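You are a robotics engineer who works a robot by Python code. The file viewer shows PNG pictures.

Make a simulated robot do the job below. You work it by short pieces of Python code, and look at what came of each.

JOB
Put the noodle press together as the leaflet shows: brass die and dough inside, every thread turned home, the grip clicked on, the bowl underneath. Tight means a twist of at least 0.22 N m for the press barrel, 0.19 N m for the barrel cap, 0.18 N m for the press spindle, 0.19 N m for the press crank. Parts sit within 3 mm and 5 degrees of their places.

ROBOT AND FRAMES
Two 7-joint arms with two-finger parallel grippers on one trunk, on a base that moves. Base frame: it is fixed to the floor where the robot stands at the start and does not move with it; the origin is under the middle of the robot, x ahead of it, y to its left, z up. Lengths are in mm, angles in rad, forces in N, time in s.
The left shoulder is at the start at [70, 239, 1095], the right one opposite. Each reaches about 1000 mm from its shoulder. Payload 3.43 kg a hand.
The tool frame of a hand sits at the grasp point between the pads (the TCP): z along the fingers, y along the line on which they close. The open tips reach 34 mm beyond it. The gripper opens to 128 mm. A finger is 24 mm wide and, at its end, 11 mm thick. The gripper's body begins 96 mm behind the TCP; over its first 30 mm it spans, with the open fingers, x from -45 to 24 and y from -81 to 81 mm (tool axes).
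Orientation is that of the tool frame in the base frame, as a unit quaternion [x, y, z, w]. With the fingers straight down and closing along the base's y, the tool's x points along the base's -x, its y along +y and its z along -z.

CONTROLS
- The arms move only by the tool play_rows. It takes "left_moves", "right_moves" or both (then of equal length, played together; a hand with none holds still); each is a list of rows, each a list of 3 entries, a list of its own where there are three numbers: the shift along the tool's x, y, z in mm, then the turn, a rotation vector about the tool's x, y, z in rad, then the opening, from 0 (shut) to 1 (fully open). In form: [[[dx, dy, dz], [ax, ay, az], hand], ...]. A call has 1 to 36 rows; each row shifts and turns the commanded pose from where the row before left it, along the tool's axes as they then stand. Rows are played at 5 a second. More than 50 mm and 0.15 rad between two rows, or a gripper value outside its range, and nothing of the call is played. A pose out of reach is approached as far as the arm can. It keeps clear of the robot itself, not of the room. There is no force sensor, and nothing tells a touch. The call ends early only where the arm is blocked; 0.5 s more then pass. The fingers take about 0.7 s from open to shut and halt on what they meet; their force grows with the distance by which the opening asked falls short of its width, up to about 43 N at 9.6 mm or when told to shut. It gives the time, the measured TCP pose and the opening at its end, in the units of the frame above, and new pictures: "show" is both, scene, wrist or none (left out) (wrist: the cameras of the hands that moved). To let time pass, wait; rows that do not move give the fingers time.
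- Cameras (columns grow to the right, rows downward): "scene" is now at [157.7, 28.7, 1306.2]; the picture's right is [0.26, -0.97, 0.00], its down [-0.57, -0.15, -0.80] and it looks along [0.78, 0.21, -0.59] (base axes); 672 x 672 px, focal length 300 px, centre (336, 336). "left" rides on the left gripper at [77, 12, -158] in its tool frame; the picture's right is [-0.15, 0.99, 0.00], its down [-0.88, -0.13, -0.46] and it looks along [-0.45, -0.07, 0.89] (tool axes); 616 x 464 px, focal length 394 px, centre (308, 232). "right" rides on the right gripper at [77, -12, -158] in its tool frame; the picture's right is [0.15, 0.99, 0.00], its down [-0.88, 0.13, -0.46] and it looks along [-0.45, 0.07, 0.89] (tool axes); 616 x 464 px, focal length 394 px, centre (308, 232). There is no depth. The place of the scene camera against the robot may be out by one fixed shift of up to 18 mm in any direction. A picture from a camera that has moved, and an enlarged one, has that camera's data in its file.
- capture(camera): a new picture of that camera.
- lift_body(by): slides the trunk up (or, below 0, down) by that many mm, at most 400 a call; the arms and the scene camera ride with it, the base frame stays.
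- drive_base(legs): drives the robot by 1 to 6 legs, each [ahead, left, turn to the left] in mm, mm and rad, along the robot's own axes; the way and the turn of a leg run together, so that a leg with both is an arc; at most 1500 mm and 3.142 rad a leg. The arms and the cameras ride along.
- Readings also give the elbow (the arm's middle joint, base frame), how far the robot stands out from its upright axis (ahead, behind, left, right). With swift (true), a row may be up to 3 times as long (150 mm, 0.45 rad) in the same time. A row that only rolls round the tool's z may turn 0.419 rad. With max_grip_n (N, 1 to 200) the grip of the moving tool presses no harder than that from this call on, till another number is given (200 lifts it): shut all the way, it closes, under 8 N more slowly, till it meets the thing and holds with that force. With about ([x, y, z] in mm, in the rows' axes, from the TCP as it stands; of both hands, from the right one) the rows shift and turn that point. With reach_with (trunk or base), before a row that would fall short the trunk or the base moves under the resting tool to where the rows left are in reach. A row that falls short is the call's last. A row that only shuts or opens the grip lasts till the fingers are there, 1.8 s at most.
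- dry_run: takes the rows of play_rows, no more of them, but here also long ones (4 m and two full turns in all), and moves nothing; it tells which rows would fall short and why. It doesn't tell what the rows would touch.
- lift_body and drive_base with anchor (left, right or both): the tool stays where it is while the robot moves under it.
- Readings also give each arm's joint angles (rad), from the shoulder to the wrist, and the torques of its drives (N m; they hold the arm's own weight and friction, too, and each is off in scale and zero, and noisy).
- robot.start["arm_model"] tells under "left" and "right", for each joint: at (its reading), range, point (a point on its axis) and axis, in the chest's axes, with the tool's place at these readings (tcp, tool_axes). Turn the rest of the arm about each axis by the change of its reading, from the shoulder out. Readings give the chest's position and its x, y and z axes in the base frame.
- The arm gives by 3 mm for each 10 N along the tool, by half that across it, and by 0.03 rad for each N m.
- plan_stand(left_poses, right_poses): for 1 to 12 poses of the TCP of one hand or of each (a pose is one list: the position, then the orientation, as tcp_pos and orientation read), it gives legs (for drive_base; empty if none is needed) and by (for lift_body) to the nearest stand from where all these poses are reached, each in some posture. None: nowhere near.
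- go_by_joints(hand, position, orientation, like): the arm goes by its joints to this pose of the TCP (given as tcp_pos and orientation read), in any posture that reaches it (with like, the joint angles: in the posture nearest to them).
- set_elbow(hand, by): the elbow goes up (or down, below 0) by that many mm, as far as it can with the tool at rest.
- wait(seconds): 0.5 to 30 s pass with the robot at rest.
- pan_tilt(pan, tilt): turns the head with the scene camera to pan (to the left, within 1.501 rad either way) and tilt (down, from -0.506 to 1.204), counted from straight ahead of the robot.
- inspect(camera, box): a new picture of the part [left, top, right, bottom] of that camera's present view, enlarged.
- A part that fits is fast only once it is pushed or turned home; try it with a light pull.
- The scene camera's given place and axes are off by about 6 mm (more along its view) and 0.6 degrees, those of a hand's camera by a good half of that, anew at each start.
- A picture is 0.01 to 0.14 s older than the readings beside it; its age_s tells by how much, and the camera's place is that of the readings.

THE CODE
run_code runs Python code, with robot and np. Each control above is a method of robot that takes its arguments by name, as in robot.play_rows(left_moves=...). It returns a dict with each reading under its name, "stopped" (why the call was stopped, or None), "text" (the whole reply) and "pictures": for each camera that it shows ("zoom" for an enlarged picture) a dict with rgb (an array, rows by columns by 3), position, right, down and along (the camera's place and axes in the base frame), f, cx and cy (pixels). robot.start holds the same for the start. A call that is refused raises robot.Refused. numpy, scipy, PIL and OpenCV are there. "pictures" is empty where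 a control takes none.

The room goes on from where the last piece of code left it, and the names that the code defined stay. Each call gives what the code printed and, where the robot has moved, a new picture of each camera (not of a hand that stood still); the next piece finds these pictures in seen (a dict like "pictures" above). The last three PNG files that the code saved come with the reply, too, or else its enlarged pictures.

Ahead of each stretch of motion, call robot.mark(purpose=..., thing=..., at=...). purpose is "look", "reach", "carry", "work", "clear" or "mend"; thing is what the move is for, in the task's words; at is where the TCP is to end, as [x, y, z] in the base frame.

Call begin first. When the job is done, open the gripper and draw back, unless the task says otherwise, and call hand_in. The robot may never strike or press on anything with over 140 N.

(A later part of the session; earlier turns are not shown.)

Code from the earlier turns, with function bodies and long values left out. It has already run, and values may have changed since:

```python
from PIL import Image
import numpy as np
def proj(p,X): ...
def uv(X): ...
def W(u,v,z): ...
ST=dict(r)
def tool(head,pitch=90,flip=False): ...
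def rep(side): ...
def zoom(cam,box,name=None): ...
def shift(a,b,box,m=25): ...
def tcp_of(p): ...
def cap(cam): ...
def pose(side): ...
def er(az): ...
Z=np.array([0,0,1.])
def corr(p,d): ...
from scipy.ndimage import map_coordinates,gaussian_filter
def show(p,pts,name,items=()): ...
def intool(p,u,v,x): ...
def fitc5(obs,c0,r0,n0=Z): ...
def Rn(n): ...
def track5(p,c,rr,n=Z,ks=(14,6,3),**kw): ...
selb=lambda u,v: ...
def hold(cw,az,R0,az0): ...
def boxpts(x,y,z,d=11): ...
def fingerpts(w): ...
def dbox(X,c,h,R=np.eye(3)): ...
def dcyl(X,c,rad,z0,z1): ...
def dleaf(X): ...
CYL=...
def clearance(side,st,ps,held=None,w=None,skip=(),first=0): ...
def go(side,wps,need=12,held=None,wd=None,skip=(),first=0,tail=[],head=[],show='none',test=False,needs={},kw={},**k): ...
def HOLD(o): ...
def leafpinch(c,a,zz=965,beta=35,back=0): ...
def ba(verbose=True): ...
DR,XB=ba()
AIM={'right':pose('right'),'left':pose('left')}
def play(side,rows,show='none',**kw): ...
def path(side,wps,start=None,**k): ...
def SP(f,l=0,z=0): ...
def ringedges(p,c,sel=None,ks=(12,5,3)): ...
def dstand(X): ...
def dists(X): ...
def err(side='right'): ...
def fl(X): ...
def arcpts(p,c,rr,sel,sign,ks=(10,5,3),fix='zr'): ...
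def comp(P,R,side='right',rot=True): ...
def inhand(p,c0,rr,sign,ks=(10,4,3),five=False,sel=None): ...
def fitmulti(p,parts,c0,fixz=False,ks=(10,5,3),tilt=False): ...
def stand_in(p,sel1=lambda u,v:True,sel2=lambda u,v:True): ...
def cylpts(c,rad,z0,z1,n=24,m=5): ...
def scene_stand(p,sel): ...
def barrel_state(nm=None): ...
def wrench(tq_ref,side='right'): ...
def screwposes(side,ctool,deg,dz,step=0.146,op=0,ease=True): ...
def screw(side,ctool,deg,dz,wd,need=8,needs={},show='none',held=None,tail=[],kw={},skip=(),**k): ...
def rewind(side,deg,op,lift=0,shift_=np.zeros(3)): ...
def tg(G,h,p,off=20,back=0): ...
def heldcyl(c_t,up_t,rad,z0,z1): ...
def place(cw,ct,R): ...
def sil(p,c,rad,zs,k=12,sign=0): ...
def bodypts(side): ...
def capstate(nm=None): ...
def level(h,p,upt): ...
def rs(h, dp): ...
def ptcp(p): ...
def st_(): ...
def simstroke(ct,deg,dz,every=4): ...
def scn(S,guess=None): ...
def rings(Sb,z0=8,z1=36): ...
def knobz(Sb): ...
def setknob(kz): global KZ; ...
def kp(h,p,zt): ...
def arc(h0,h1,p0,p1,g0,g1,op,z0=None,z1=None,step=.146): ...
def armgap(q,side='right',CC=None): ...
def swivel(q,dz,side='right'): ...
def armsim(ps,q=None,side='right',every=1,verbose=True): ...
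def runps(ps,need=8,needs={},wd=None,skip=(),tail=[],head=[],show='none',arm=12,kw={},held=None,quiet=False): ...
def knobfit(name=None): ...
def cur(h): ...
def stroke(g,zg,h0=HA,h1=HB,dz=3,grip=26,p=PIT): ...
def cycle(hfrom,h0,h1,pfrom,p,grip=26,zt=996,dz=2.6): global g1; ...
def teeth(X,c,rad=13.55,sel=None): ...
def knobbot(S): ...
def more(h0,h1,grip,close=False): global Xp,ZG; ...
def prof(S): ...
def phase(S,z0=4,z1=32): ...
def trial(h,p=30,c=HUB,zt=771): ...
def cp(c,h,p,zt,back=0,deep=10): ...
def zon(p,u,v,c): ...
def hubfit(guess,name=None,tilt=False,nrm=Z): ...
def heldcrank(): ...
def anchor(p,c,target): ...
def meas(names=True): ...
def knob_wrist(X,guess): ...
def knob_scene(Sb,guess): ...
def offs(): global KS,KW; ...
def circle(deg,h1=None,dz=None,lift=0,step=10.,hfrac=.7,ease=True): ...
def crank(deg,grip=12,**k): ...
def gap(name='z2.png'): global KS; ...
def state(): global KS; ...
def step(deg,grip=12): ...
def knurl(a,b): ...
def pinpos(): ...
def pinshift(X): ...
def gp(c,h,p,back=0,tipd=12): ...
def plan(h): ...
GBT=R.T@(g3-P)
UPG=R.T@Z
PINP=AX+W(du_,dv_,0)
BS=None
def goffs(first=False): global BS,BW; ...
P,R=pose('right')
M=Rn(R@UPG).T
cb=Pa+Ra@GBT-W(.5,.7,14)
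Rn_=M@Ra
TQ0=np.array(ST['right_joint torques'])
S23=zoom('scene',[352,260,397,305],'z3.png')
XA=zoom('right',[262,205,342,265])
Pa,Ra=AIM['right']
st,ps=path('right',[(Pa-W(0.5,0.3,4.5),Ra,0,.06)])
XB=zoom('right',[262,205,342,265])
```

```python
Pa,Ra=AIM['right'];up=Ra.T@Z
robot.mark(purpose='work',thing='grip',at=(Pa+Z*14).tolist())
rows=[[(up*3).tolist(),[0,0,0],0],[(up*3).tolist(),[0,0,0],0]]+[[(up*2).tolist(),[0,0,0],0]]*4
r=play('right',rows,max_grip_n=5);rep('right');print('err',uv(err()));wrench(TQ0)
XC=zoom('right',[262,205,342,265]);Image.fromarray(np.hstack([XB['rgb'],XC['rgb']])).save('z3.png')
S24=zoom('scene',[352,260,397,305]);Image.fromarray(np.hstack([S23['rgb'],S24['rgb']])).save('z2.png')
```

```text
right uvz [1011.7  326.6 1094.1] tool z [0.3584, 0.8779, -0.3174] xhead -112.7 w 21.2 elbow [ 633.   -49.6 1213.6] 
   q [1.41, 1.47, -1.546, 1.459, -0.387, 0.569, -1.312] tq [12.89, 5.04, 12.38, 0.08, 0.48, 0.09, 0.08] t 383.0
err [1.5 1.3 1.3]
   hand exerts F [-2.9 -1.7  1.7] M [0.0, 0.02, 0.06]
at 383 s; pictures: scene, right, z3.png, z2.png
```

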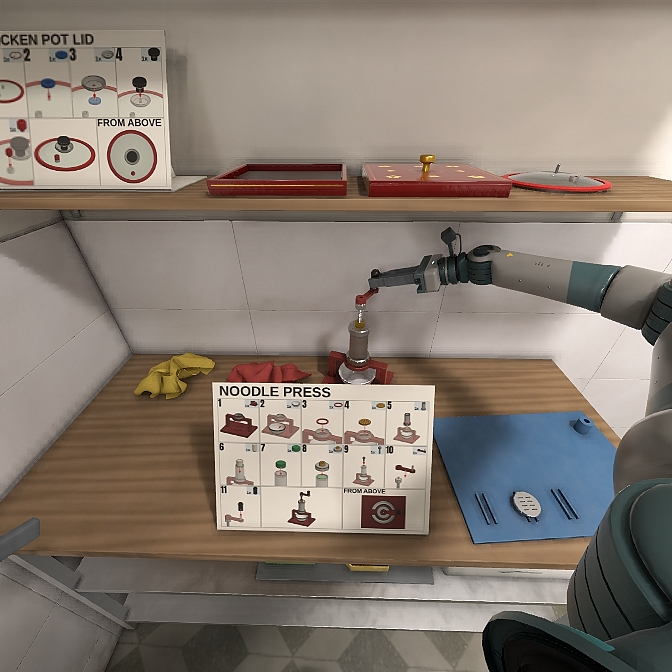

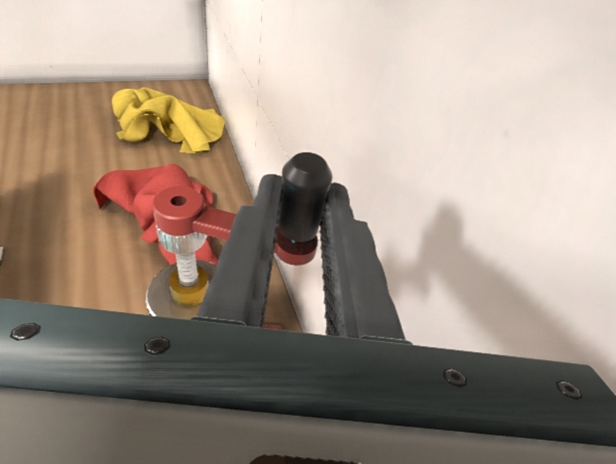

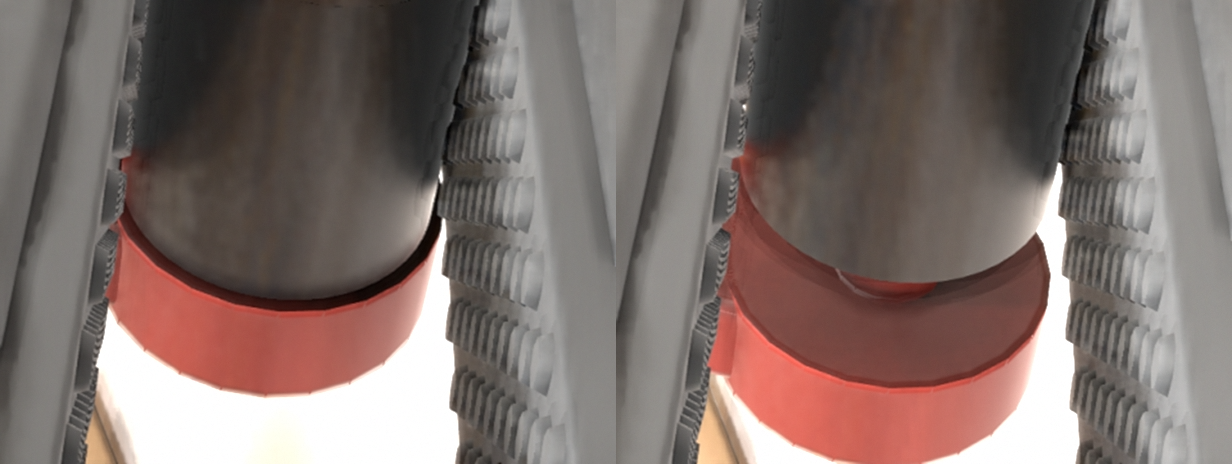

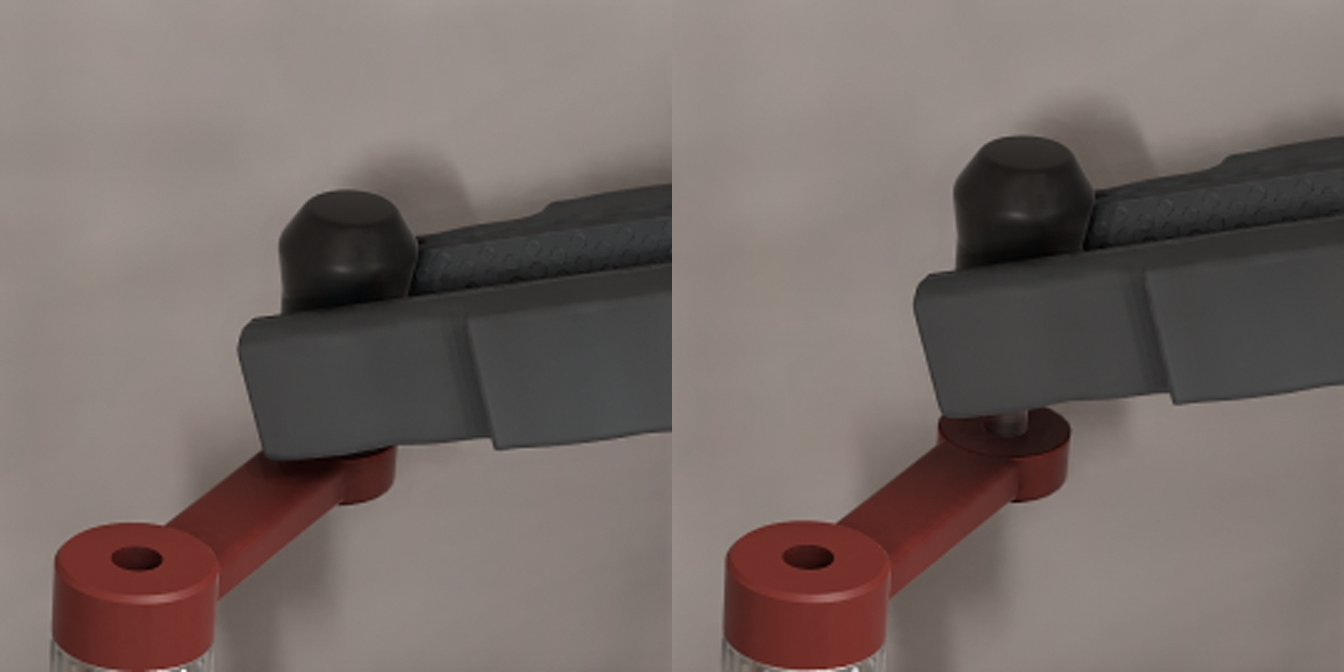

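```python
d=goffs()
Pa,Ra=AIM['right'];up=Ra.T@Z
robot.mark(purpose='mend',thing='grip',at=(Pa-Z*5).tolist())
r=play('right',[[(-up*2.5).tolist(),[0,0,0],0]]*2+[HOLD(.225)],max_grip_n=200);rep('right');print('err',uv(err()))
XD=zoom('right',[262,205,342,265]);Image.fromarray(np.hstack([XB['rgb'],XD['rgb']])).save('z3.png')
d=goffs()
```

```text
grip bottom - boss top [-0.6  0.  10.5] [0.2 0.2] wrist only [0.1 1.2 8.3] fits [0.07, 0.08, 0.06, 0.06, 0.02] in hand: bottom [0.5 0.2 1.4] top [0.9 0.1 2.7] up [-0.0025, -0.0029, 1.0] BW [1021.2  348.2 1061.5] BS [1021.2  346.6 1061.5]
right uvz [1011.   325.3 1089.4] tool z [0.3571, 0.8777, -0.3196] xhead -112.9 w 28.5 elbow [ 634.4  -50.5 1215.5] 
   q [1.396, 1.466, -1.545, 1.454, -0.37, 0.569, -1.332] tq [12.0, 5.48, 10.75, -0.05, 0.48, -0.27, 0.19] t 384.4
err [ 0.8 -0.   1.6]
grip bottom - boss top [-0.4 -0.1  1.6] [0.2 0.2] wrist only [-1.3 -2.   3.5] fits [0.05, 0.03, 0.0, 0.1, 0.01] in hand: bottom [-0.6  0.2 -1.7] top [-0.8  0.1 -2.4] up [-0.0006, -0.0012, 1.0] BW [1020.5  347.1 1061.5] BS [1021.4  346.6 1061.5]
at 384 s; pictures: scene, right, z3.png, z1.png, z2.png
```

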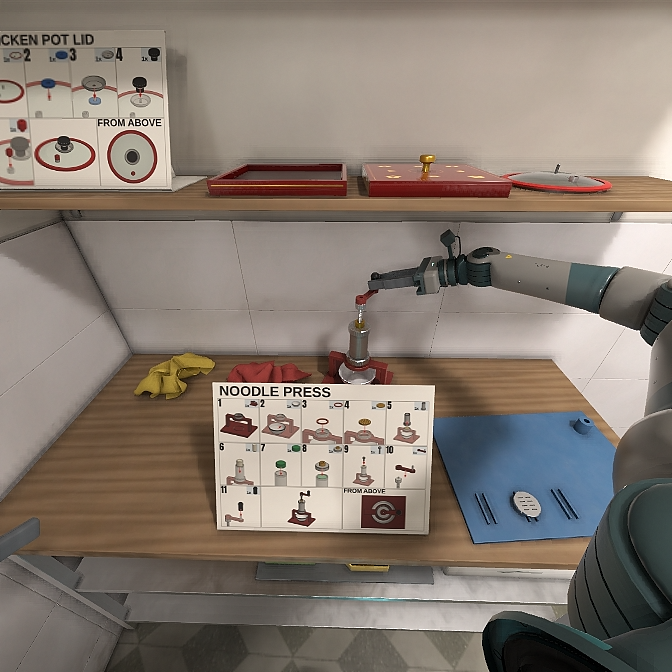

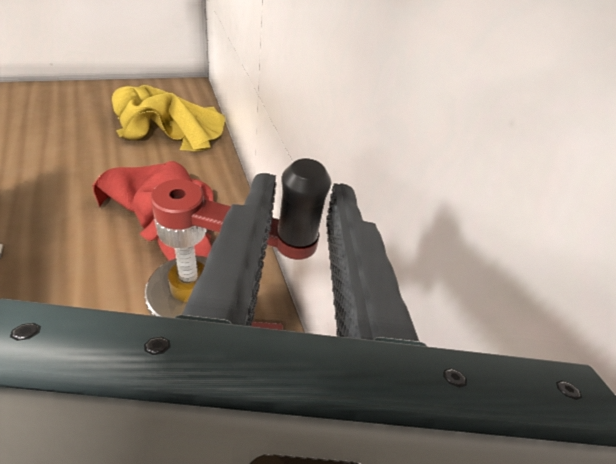

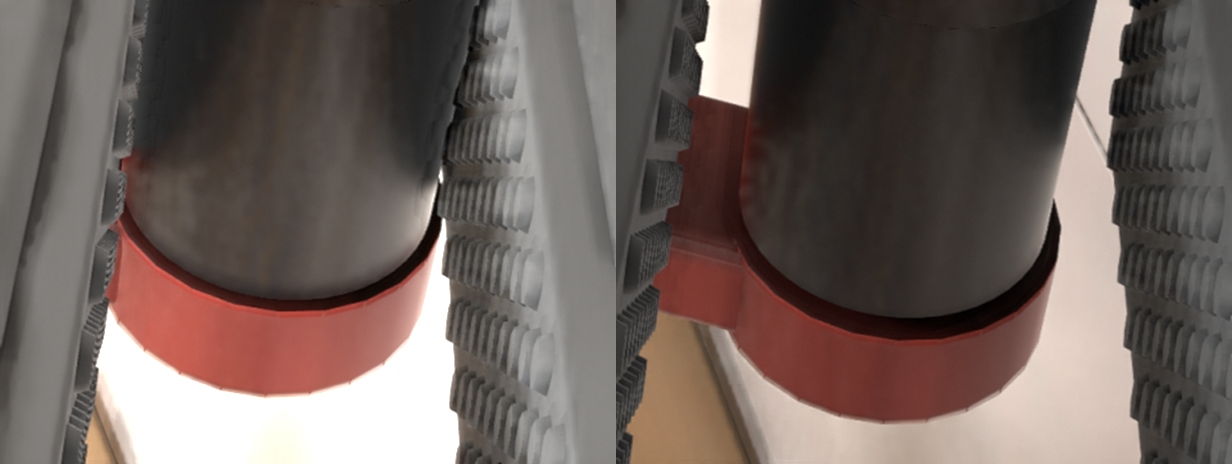

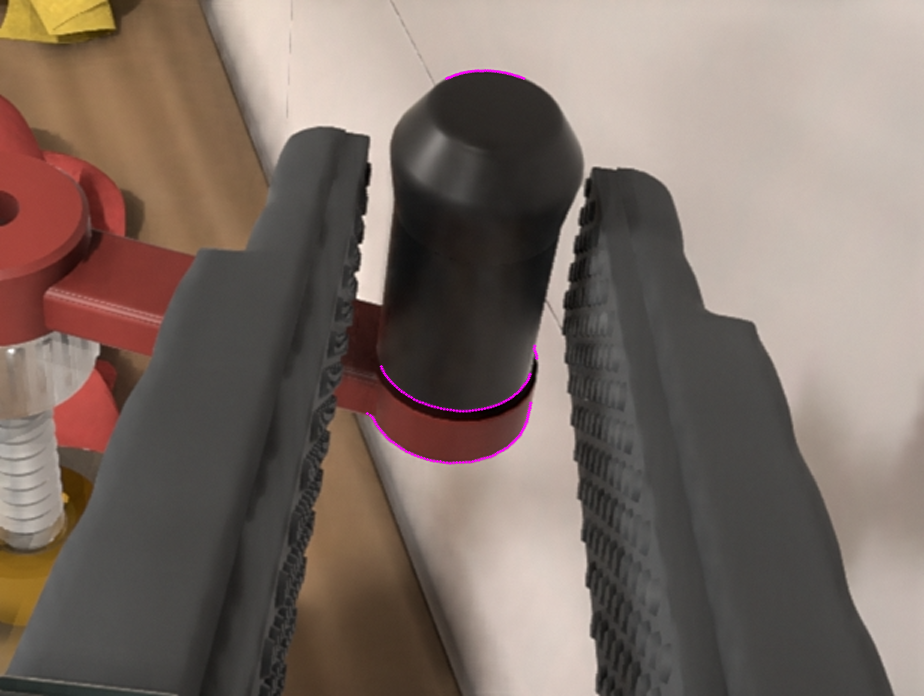

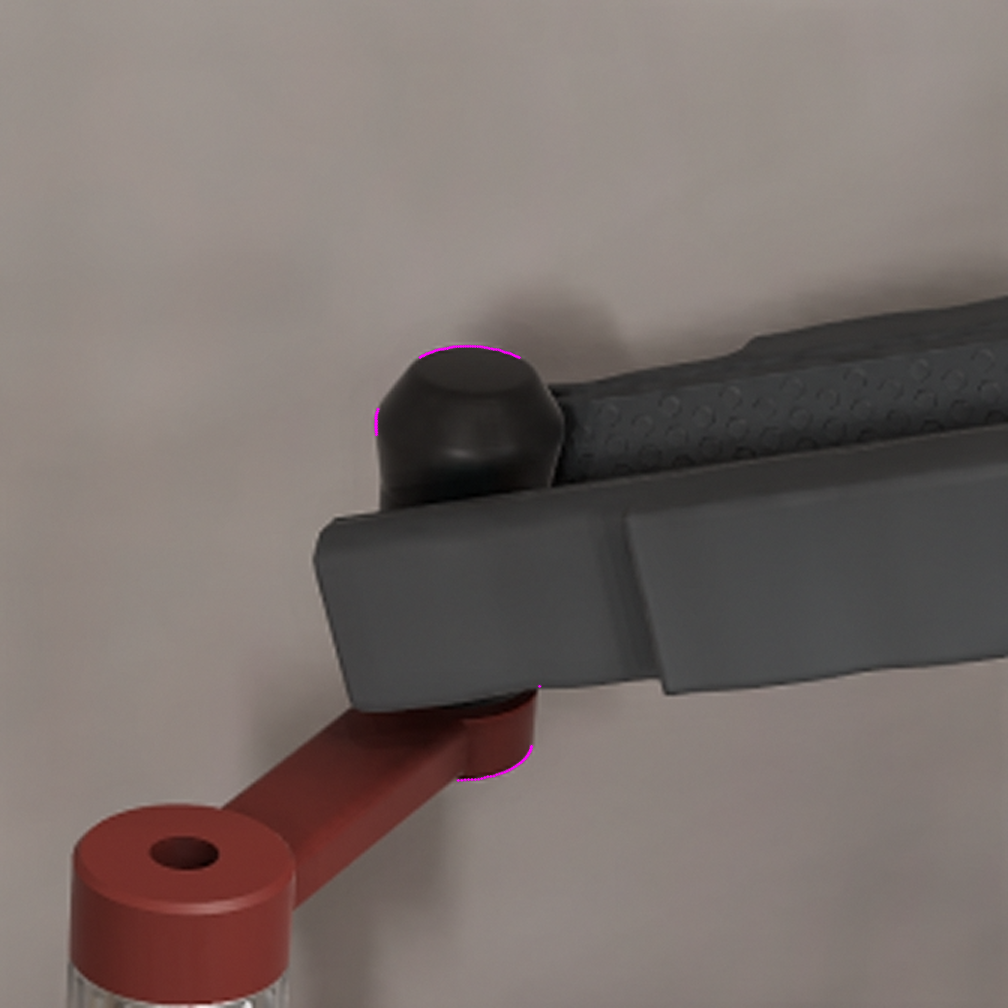

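```python
Pa,Ra=AIM['right'];A0=Pa.copy();up=Ra.T@Z;TQ0=np.array(ST['right_joint torques'])
robot.mark(purpose='work',thing='grip',at=(Pa-Z*11).tolist())
r=play('right',[HOLD(0)]+[[(-up*k).tolist(),[0,0,0],0] for k in(1.5,2.5,3,2.5,1.5)],max_grip_n=200);rep('right');print('err',uv(err()));wrench(TQ0)
XE=zoom('right',[262,205,342,265]);Image.fromarray(np.hstack([XD['rgb'],XE['rgb']])).save('z3.png')
d=goffs()
```

```text
right uvz [1011.4  326.6 1086.9] tool z [0.3637, 0.8806, -0.3037] xhead -112.9 w 21.0 elbow [ 635.1  -49.9 1212. ] 
   q [1.372, 1.463, -1.534, 1.449, -0.325, 0.557, -1.379] tq [2.78, 2.53, 0.43, 1.04, -1.53, 1.42, 0.21] t 386.1
err [ 1.2  1.3 10.1]
   hand exerts F [ -2.5   1.3 -17.1] M [-0.14, 0.15, 0.22]
grip bottom - boss top [0.3 0.4 0.2] [0.3 0.3] wrist only [-0.7 -2.5  1.4] fits [0.03, 0.03, 0.01, 0.08, 0.12] in hand: bottom [-0.9  0.4 -2.9] top [-0.7  0.  -2.1] up [-0.0086, -0.016, 0.9998] BW [1020.3  348.  1061.5] BS [1021.1  346.6 1061.5]
at 386 s; pictures: scene, right, z3.png, z1.png, z2.png
```

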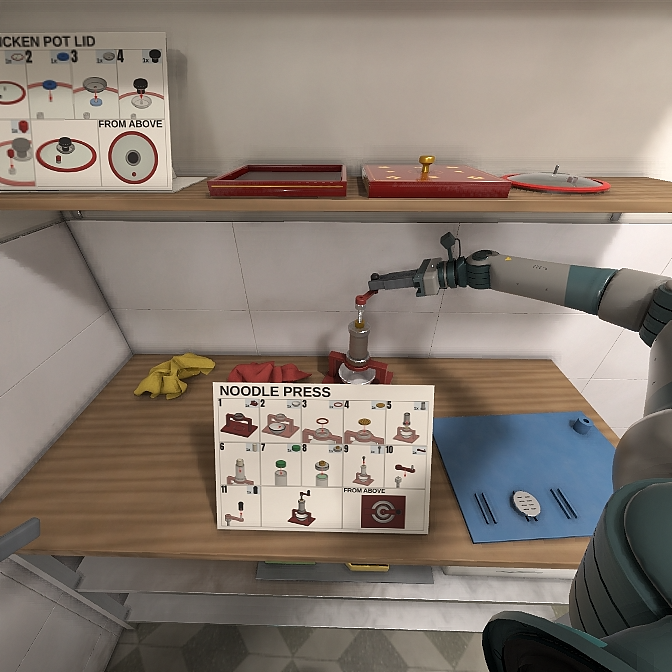

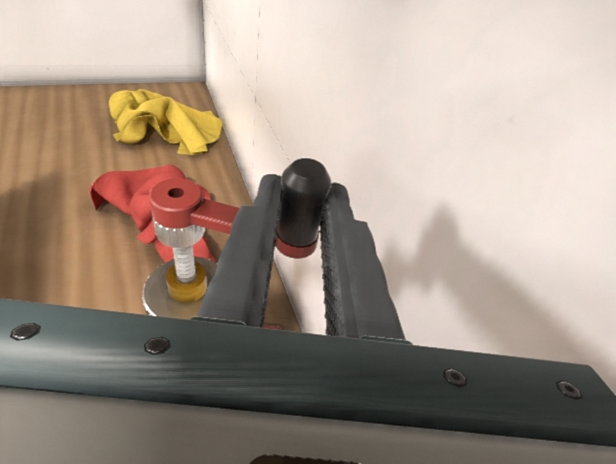

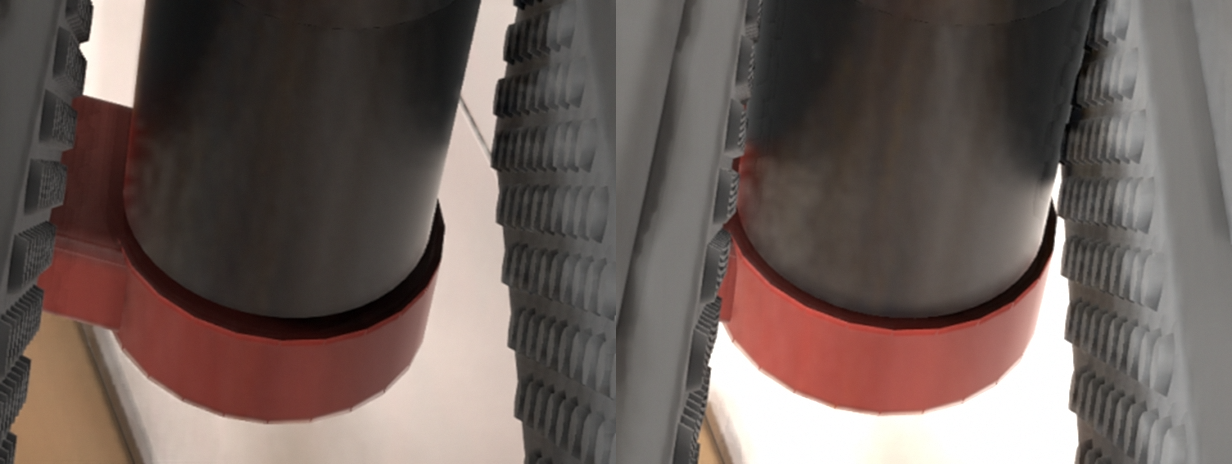

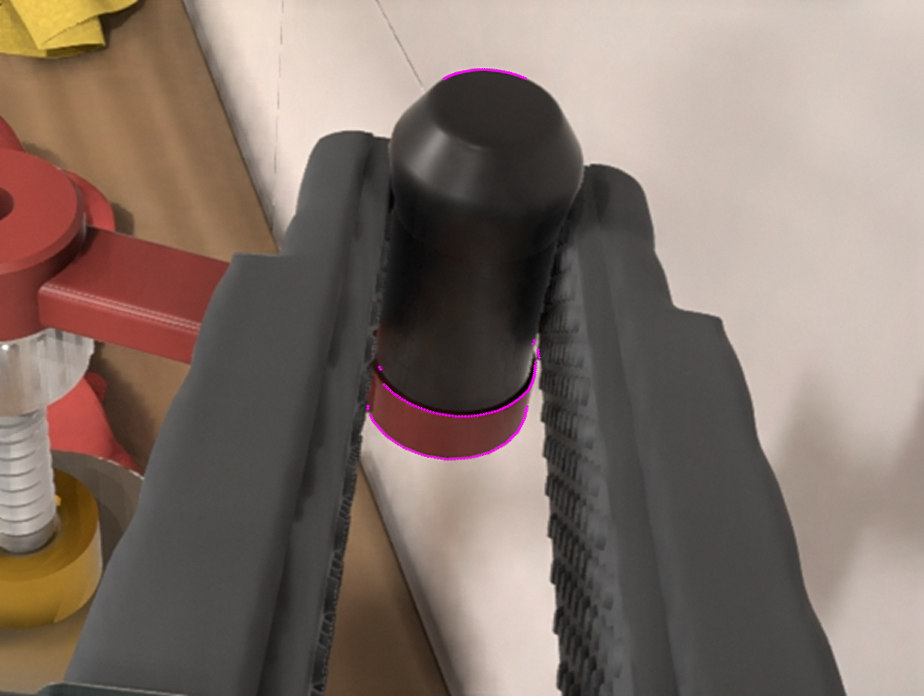

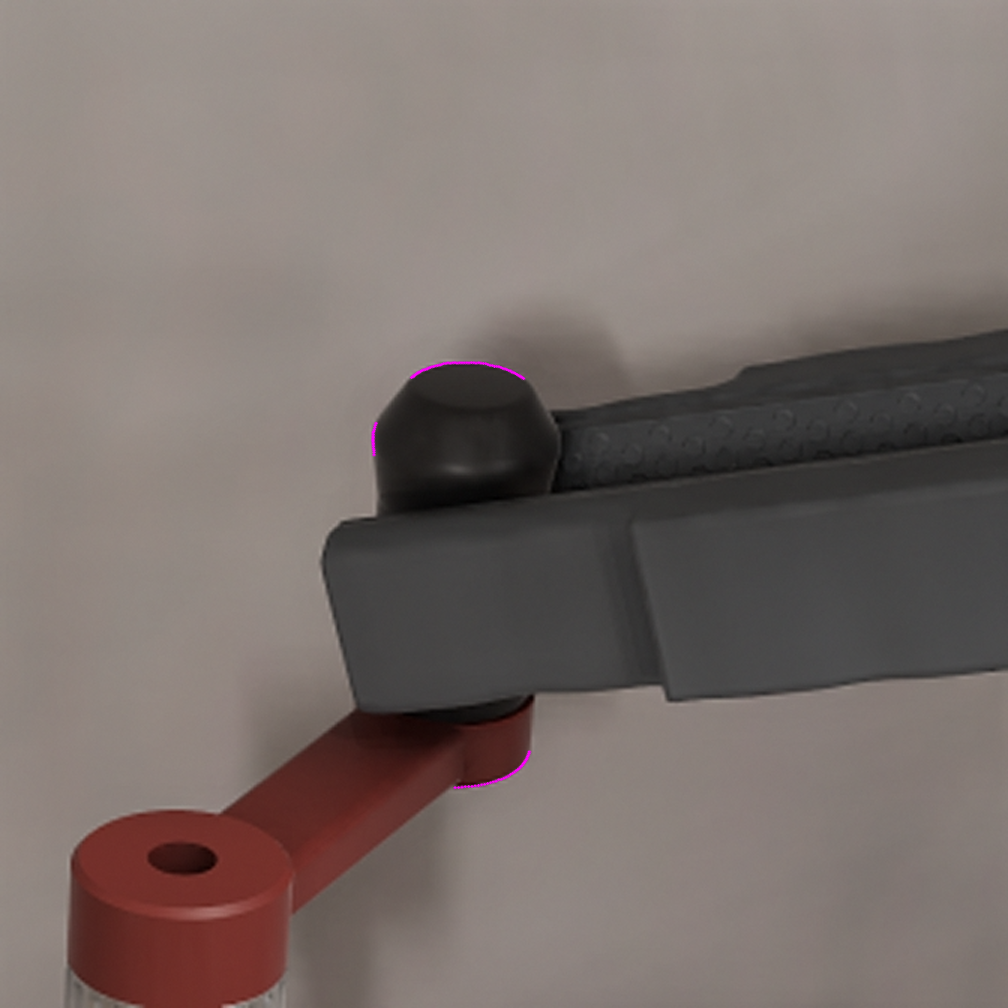

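```python
def band(X):
    g=X['rgb'].astype(float);col=g[280:440,270:300].mean(1);red=col[:,0]-col[:,2];lum=gaussian_filter(col.mean(1),1)
    y1=np.argmax(np.gradient(gaussian_filter(red,1)));y0=np.argmin(np.gradient(lum)[:y1]);return int(y0+280),int(y1+280),int(y1-y0)
print([band(x) for x in(XA,XB,XD,XE)])
Pa,Ra=AIM['right'];up=Ra.T@Z
robot.mark(purpose='work',thing='grip',at=(A0+Z*1.2).tolist())
r=play('right',[[(up*k).tolist(),[0,0,0],0] for k in(2.5,4,3.2)]);print('err',uv(err()));wrench(TQ0)
XF=zoom('right',[262,205,342,265]);print(band(XF));ims=[XF['rgb']]
if band(XF)[2]<=15:
    r=play('right',[[(up*k).tolist(),[0,0,0],0] for k in(1.3,1.2)]);print('err',uv(err()));wrench(TQ0)
    XG=zoom('right',[262,205,342,265]);print(band(XG));ims.append(XG['rgb'])
Image.fromarray(np.hstack(ims)).save('z3.png')
```

```text
[(299, 311, 12), (299, 311, 12), (317, 339, 22), (317, 329, 12)]
err [0.7 0.8 0.3]
   hand exerts F [-2.   2.1  1.3] M [-0.15, 0.17, -0.05]
(316, 328, 12)
err [ 1.4  0.7 -2.1]
   hand exerts F [-0.6  0.6  5.9] M [0.06, 0.11, 0.27]
(315, 327, 12)
at 388 s; pictures: scene, z3.png
```

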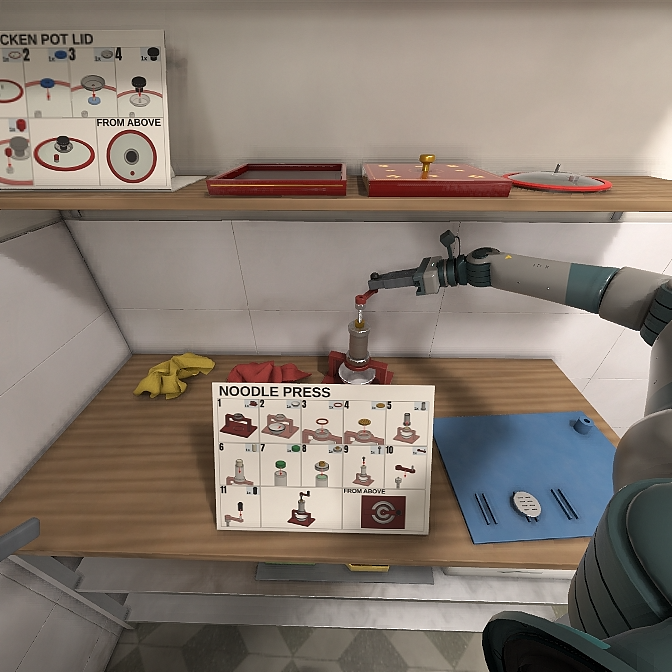

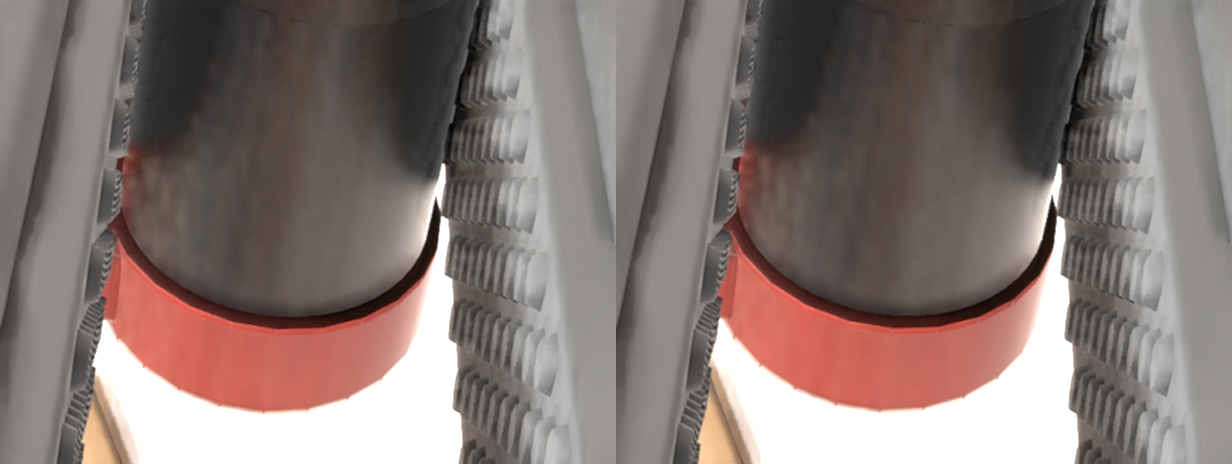

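```python
Pa,Ra=AIM['right'];up=Ra.T@Z
CYL['gripon']=(*uv(PINP)[:2],12.3,1061,1105)
robot.mark(purpose='clear',thing='grip',at=W(880,170,1050).tolist())
r=play('right',[[(-up*2.5).tolist(),[0,0,0],0],HOLD(.33)],max_grip_n=200)
Pa,Ra=AIM['right']
wps=[(Pa-er(68)*60+Z*8,Ra,.4,.7),(W(885,170,1050),tool(62,32,True),1.0)]
st,ps=path('right',wps,blend=30)
r=runps(ps,need=6,needs={'fing/boss':1,'fing/bar2':1,'fing/bar1':1})
F1=zoom('scene',[300,262,430,392],'z1.png');Xr=cap('right');print(proj(corr(Xr,DR),W(960,386,819)))
```

```text
7 rows; clearance {'fing/bar2': (4, 1), 'fing/bar1': (4, 1), 'fing/gripon': (8, 1), 'fing/boss': (9, 1), 'fing/bar0': (10, 1), 'fing/pin': (17, 1)} arm {}
   at [ 883.2  171.4 1051.6] err [-1.8  1.4  1.6] rot err [-0.0015, -0.0053, -0.0035] w 127.9 elbow z 1251.1 q [1.321, 1.89, -1.546, 1.815, -0.674, 0.574, -1.082] tq [1.33, 6.73, 10.86, -1.3, 0.41, -0.44, 0.11] t 390.5
[268.  168.3]
at 391 s; pictures: scene, right, z1.png
```

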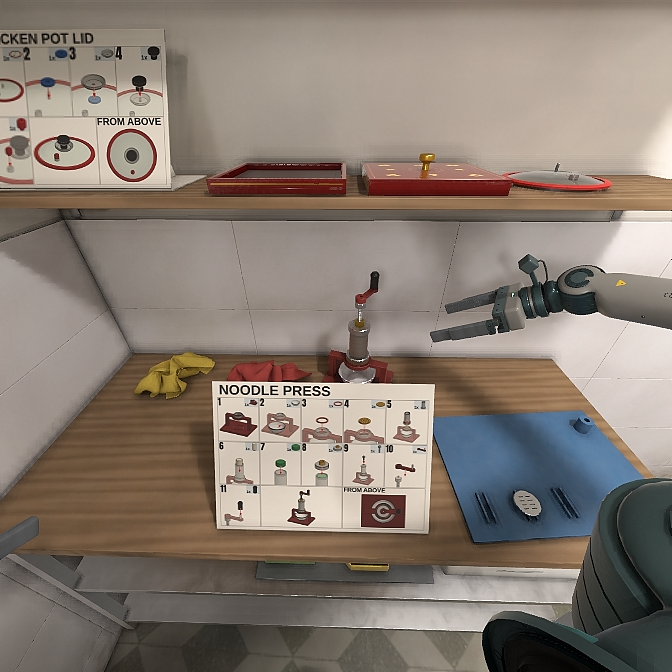

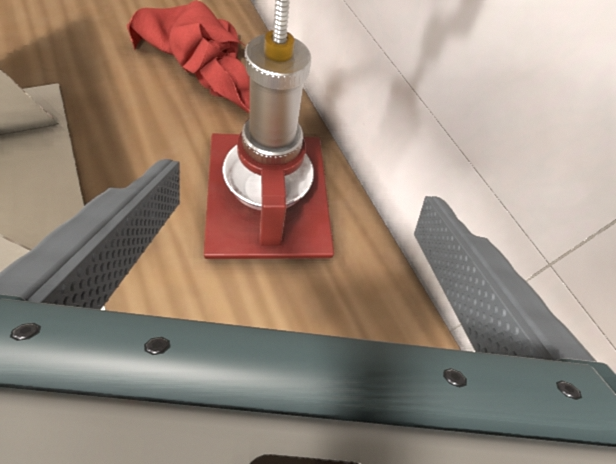

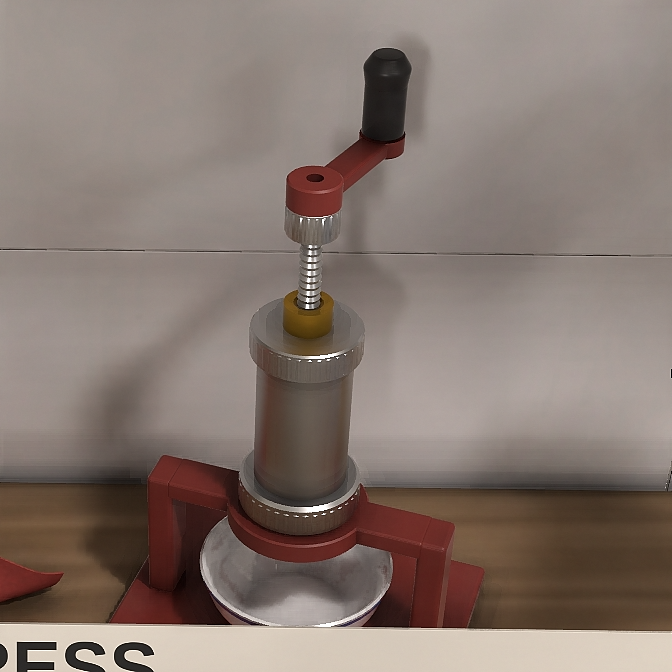

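```python
d_=dict(F1);S=zoom('scene',[352,255,402,305]);Sb=dict(S);Sb['position']=S['position']+W(.5,10,-4.2)
cs=proj(Sb,BS)
BS,_,e2,p2=fitmulti(Sb,[(-9.4,12.1,0,lambda u,v:v>cs[1]+45 and u>cs[0]+5)],BS,fixz=True,ks=(10,4,3))
g0=BS+Z*43.5;c0=proj(Sb,g0)
gs,_,e4,p4=fitmulti(Sb,[(0,8.0,0,lambda u,v:v<c0[1]-4),(-8,12.4,0,lambda u,v:abs(u-c0[0])>56 and v<c0[1]+48)],g0,fixz=True,ks=(14,5,3))
X,l=zon(Sb,*proj(Sb,gs),BS);print('grip gap',X[2]-1061.5-43,l,uv(BS));show(Sb,np.vstack([p2,p4]),'z2.png')
F2=corr(zoom('right',[180,110,360,265],'z1.png'),DR);F3=zoom('scene',[325,340,395,395],'z3.png')
```

```text
grip gap 1.7118262447866073 -0.09687940549934275 [1021.5  347.  1061.5]
at 391 s; pictures: z2.png, z1.png, z3.png
```

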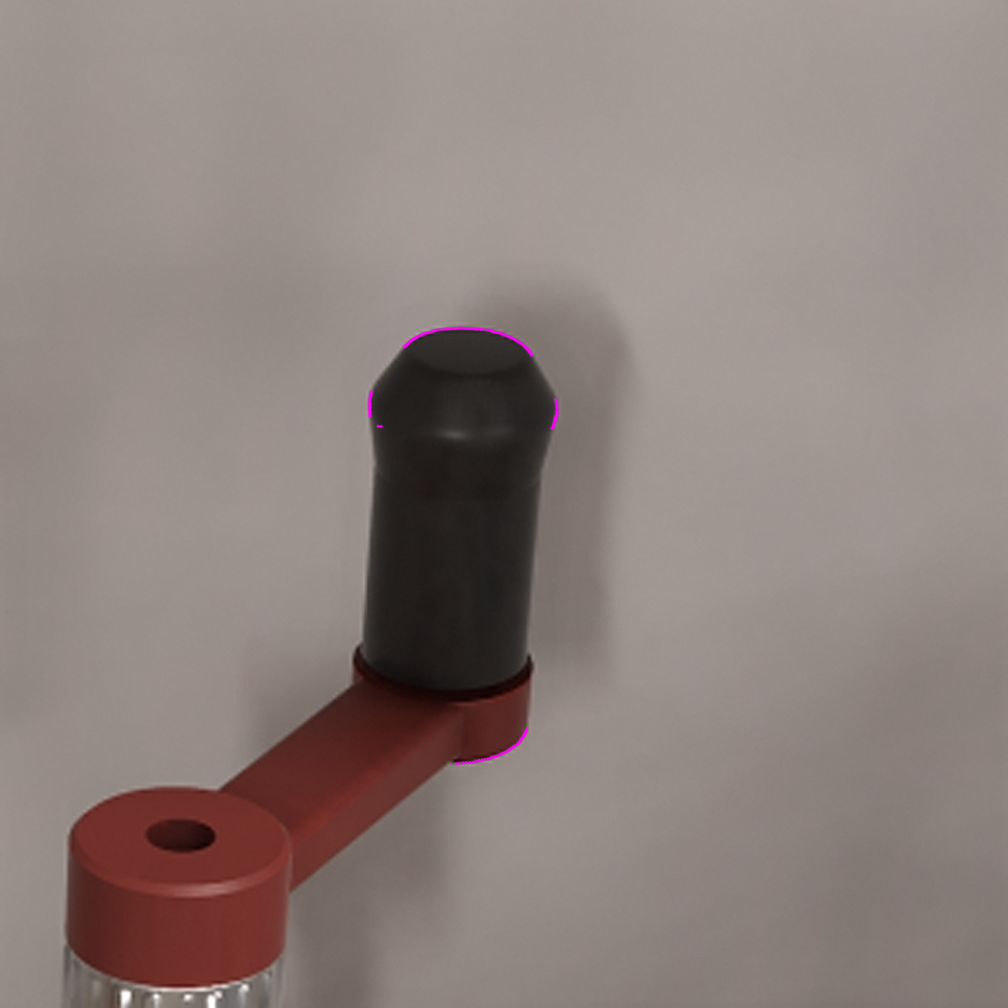

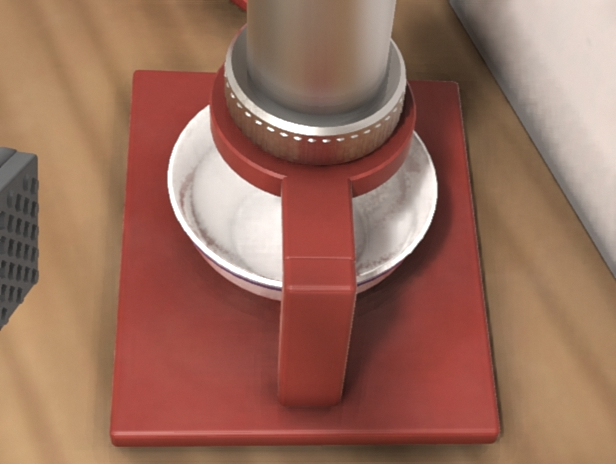

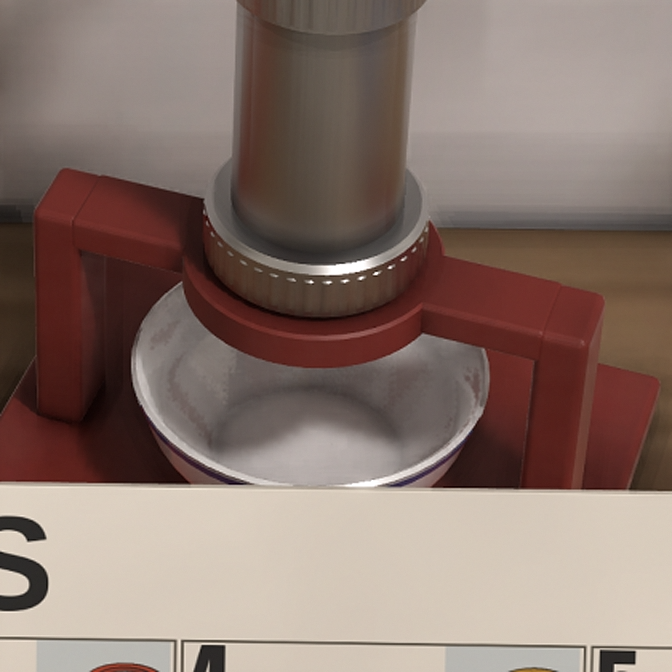

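```python
def toppx():
    S=zoom('scene',[352,255,402,305]);Sb=dict(S);Sb['position']=S['position']+W(.5,10,-4.2);global BS
    cs=proj(Sb,BS);BS,_,e2,p2=fitmulti(Sb,[(-9.4,12.1,0,lambda u,v:v>cs[1]+45 and u>cs[0]+5)],BS,fixz=True,ks=(16,4,3))
    g0=BS+Z*44;c0=proj(Sb,g0)
    gs,_,e4,p4=fitmulti(Sb,[(0,8.0,0,lambda u,v:v<c0[1]-4)],g0,fixz=True,ks=(22,5,3))
    X,l=zon(Sb,*proj(Sb,gs),BS);print('grip top over boss %.2f'%(X[2]-1061.5),'px',round(p2[:,1].max()-p4[:,1].min(),1),'BS',uv(BS));return Sb,np.vstack([p2,p4])
toppx()
Rq=Rn_.copy();Aq=A0-Z*0.6
wps=[(Aq-er(68)*60+Z*8,Rq,.4),(Aq,Rq,.25,.35)]
st,ps=path('right',wps,blend=30)
robot.mark(purpose='mend',thing='grip',at=Aq.tolist())
r=runps(ps,need=3,needs={'fing/boss':.5,'fing/bar2':.5,'fing/bar1':.5})
XH=zoom('right',[262,205,342,265]);print(band(XH));Image.fromarray(np.hstack([XD['rgb'],XH['rgb']])).save('z3.png');print(shift(XD,XH,(150,300,440,440),m=60))
```

```text
grip top over boss 44.70 px 290.3 BS [1021.5  346.9 1061.5]
9 rows; clearance {'fing/gripon': (3, 9), 'fing/bar2': (4, 9), 'fing/bar1': (4, 9), 'fing/boss': (5, 9), 'fing/pin': (11, 9), 'fing/bar0': (13, 9)} arm {}
   at [1010.5  324.6 1087.7] err [ 0.3 -0.7  0.5] rot err [-0.0035, -0.0021, -0.0075] w 32.0 elbow z 1217.6 q [1.445, 1.468, -1.607, 1.456, -0.344, 0.56, -1.353] tq [11.88, 3.5, 11.22, -0.33, 0.62, -0.26, 0.08] t 393.6
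(295, 318, 23)
(1.27, -20.57, 1.0)
at 394 s; pictures: scene, right, z3.png
```

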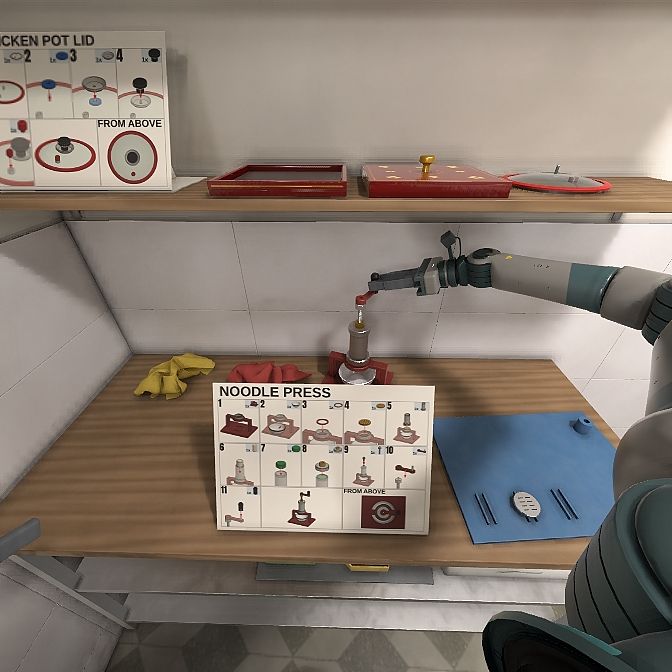

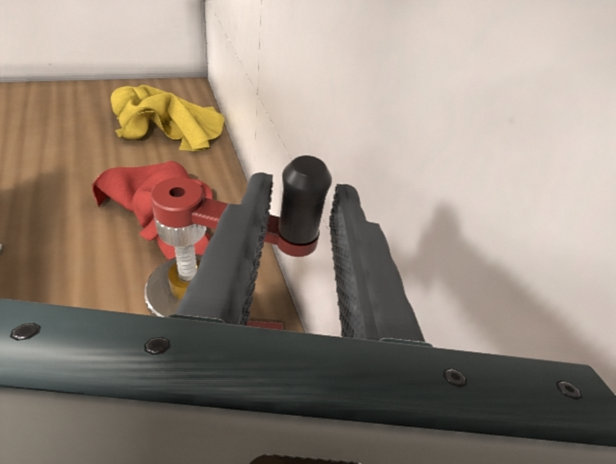

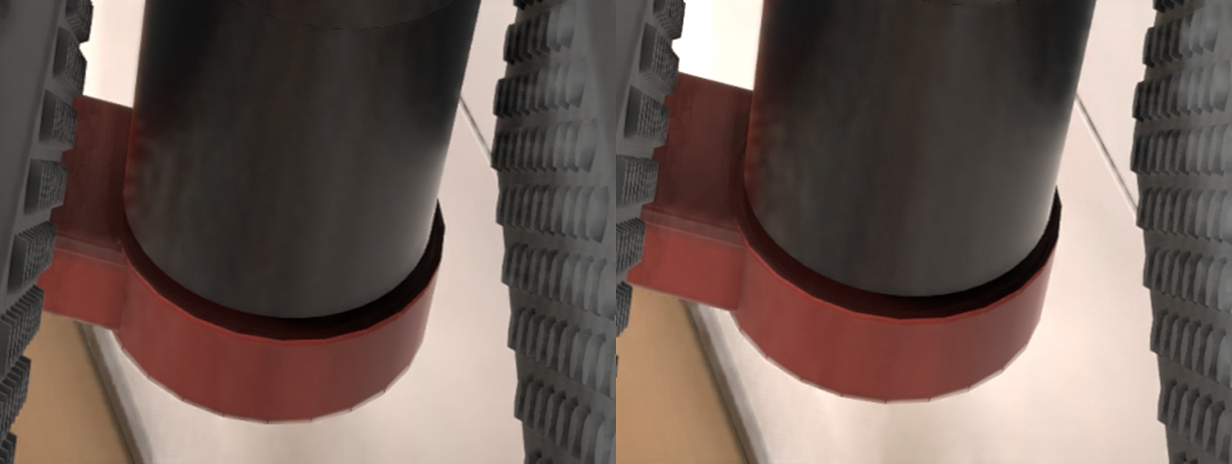

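```python
Pa,Ra=AIM['right'];up=Ra.T@Z;TQ0=np.array(ST['right_joint torques'])
robot.mark(purpose='mend',thing='grip',at=(Pa+Z*5).tolist())
r=play('right',[[(up*1.0).tolist(),[0,0,0],.2],HOLD(0),HOLD(0)],max_grip_n=2.5);print('w',ST['right_width'])
XI=zoom('right',[262,205,342,265]);print(band(XI))
r=play('right',[[(up*2).tolist(),[0,0,0],0]]*2);print('w',ST['right_width'],'err',uv(err()));wrench(TQ0)
XJ=zoom('right',[262,205,342,265]);print(band(XJ));Image.fromarray(np.hstack([XI['rgb'],XJ['rgb']])).save('z3.png');toppx();
```

```text
w 22.7
(308, 328, 20)
w 22.7 err [ 0.8 -0.2 -0.1]
   hand exerts F [-0.6  0.7  1.4] M [-0.27, 0.09, -0.13]
(308, 362, 54)
grip top over boss 52.22 px 304.3 BS [1021.4  347.  1061.5]
at 396 s; pictures: scene, right, z3.png
```

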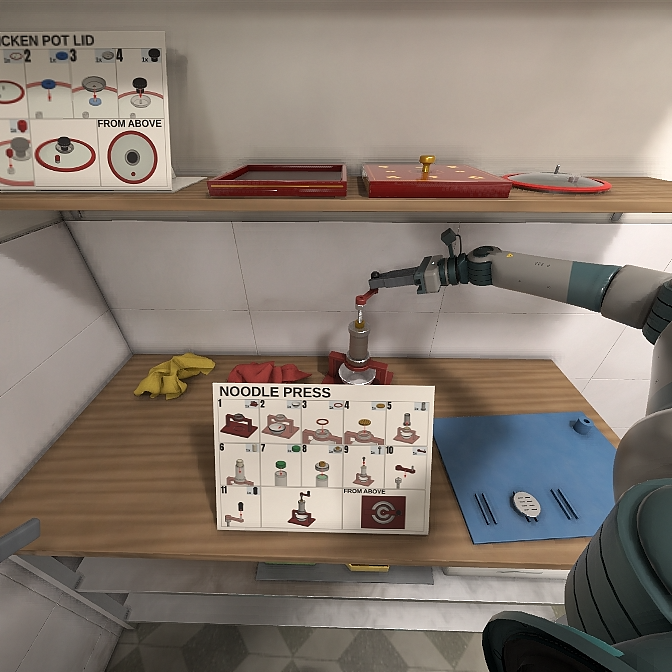

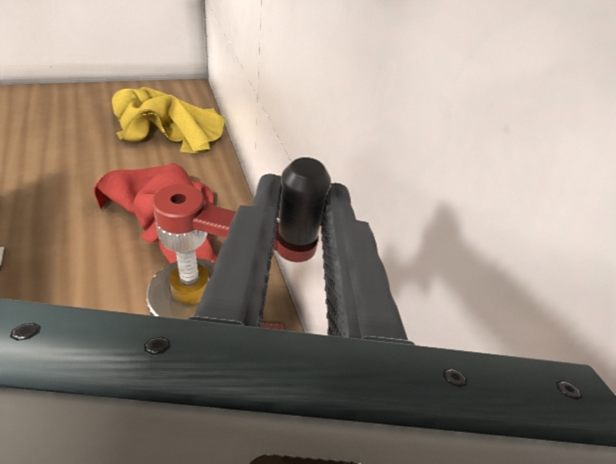

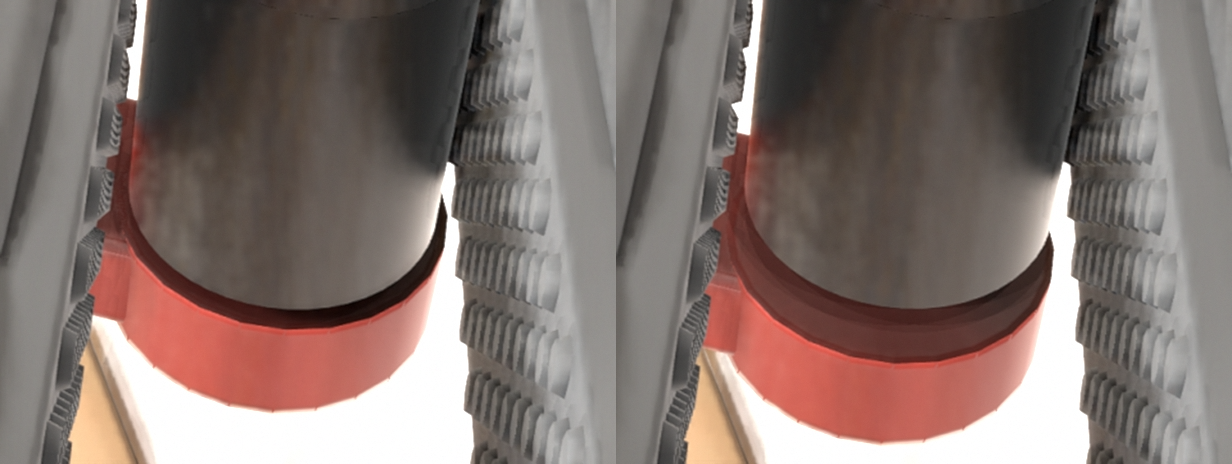

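```python
Pa,Ra=AIM['right']
st,ps=path('right',[(Pa+Z*27,Ra,0,.2)])
robot.mark(purpose='mend',thing='grip',at=ps[-1][0].tolist())
r=runps(ps,need=3,wd=21,skip=('gripon','boss','bar1','bar2','bar0'),head=[HOLD(0)],kw=dict(max_grip_n=200))
Xr=zoom('right',[220,140,380,320]);P,R=tcp_of(Xr);X=corr(Xr,DR)
gbw,_,e5,p5=fitmulti(X,[(0,11.15,0,lambda u,v,c=proj(X,P+R@GBT):v>c[1]+15)],P+R@GBT,fixz=True,ks=(8,4,3))
Xb,l=zon(X,*proj(X,gbw),P+R@GBT);print('in-hand drop',Xb[2]-(P+R@GBT)[2],l)
GBT0=GBT.copy();GBT=GBT+UPG*(Xb[2]-(P+R@GBT)[2])
d=goffs()
```

```text
5 rows; clearance {'fing/pin': (6, 1)} arm {}
   at [1011.8  325.5 1119.5] err [1.6 0.2 0.4] rot err [-0.0047, 0.0003, -0.0066] w 21.5 elbow z 1225.3 q [1.508, 1.475, -1.588, 1.464, -0.466, 0.592, -1.211] tq [12.64, 2.69, 12.13, -0.85, 0.39, -0.29, 0.12] t 397.1
in-hand drop -0.6049672490134981 -0.06682376831622769
grip bottom - boss top [-0.2 -0.  33.1] [0.6 0.6] wrist only [-0.4 -0.3 33.1] fits [0.07, 0.16, 0.03, 0.06, 0.05] in hand: bottom [-0.   0.1 -0.1] top [-0.2 -0.  -0.6] up [0.003, -0.0019, 1.0] BW [1021.   347.3 1061.5] BS [1021.4  347.  1061.5]
at 397 s; pictures: scene, right, z1.png, z2.png
```

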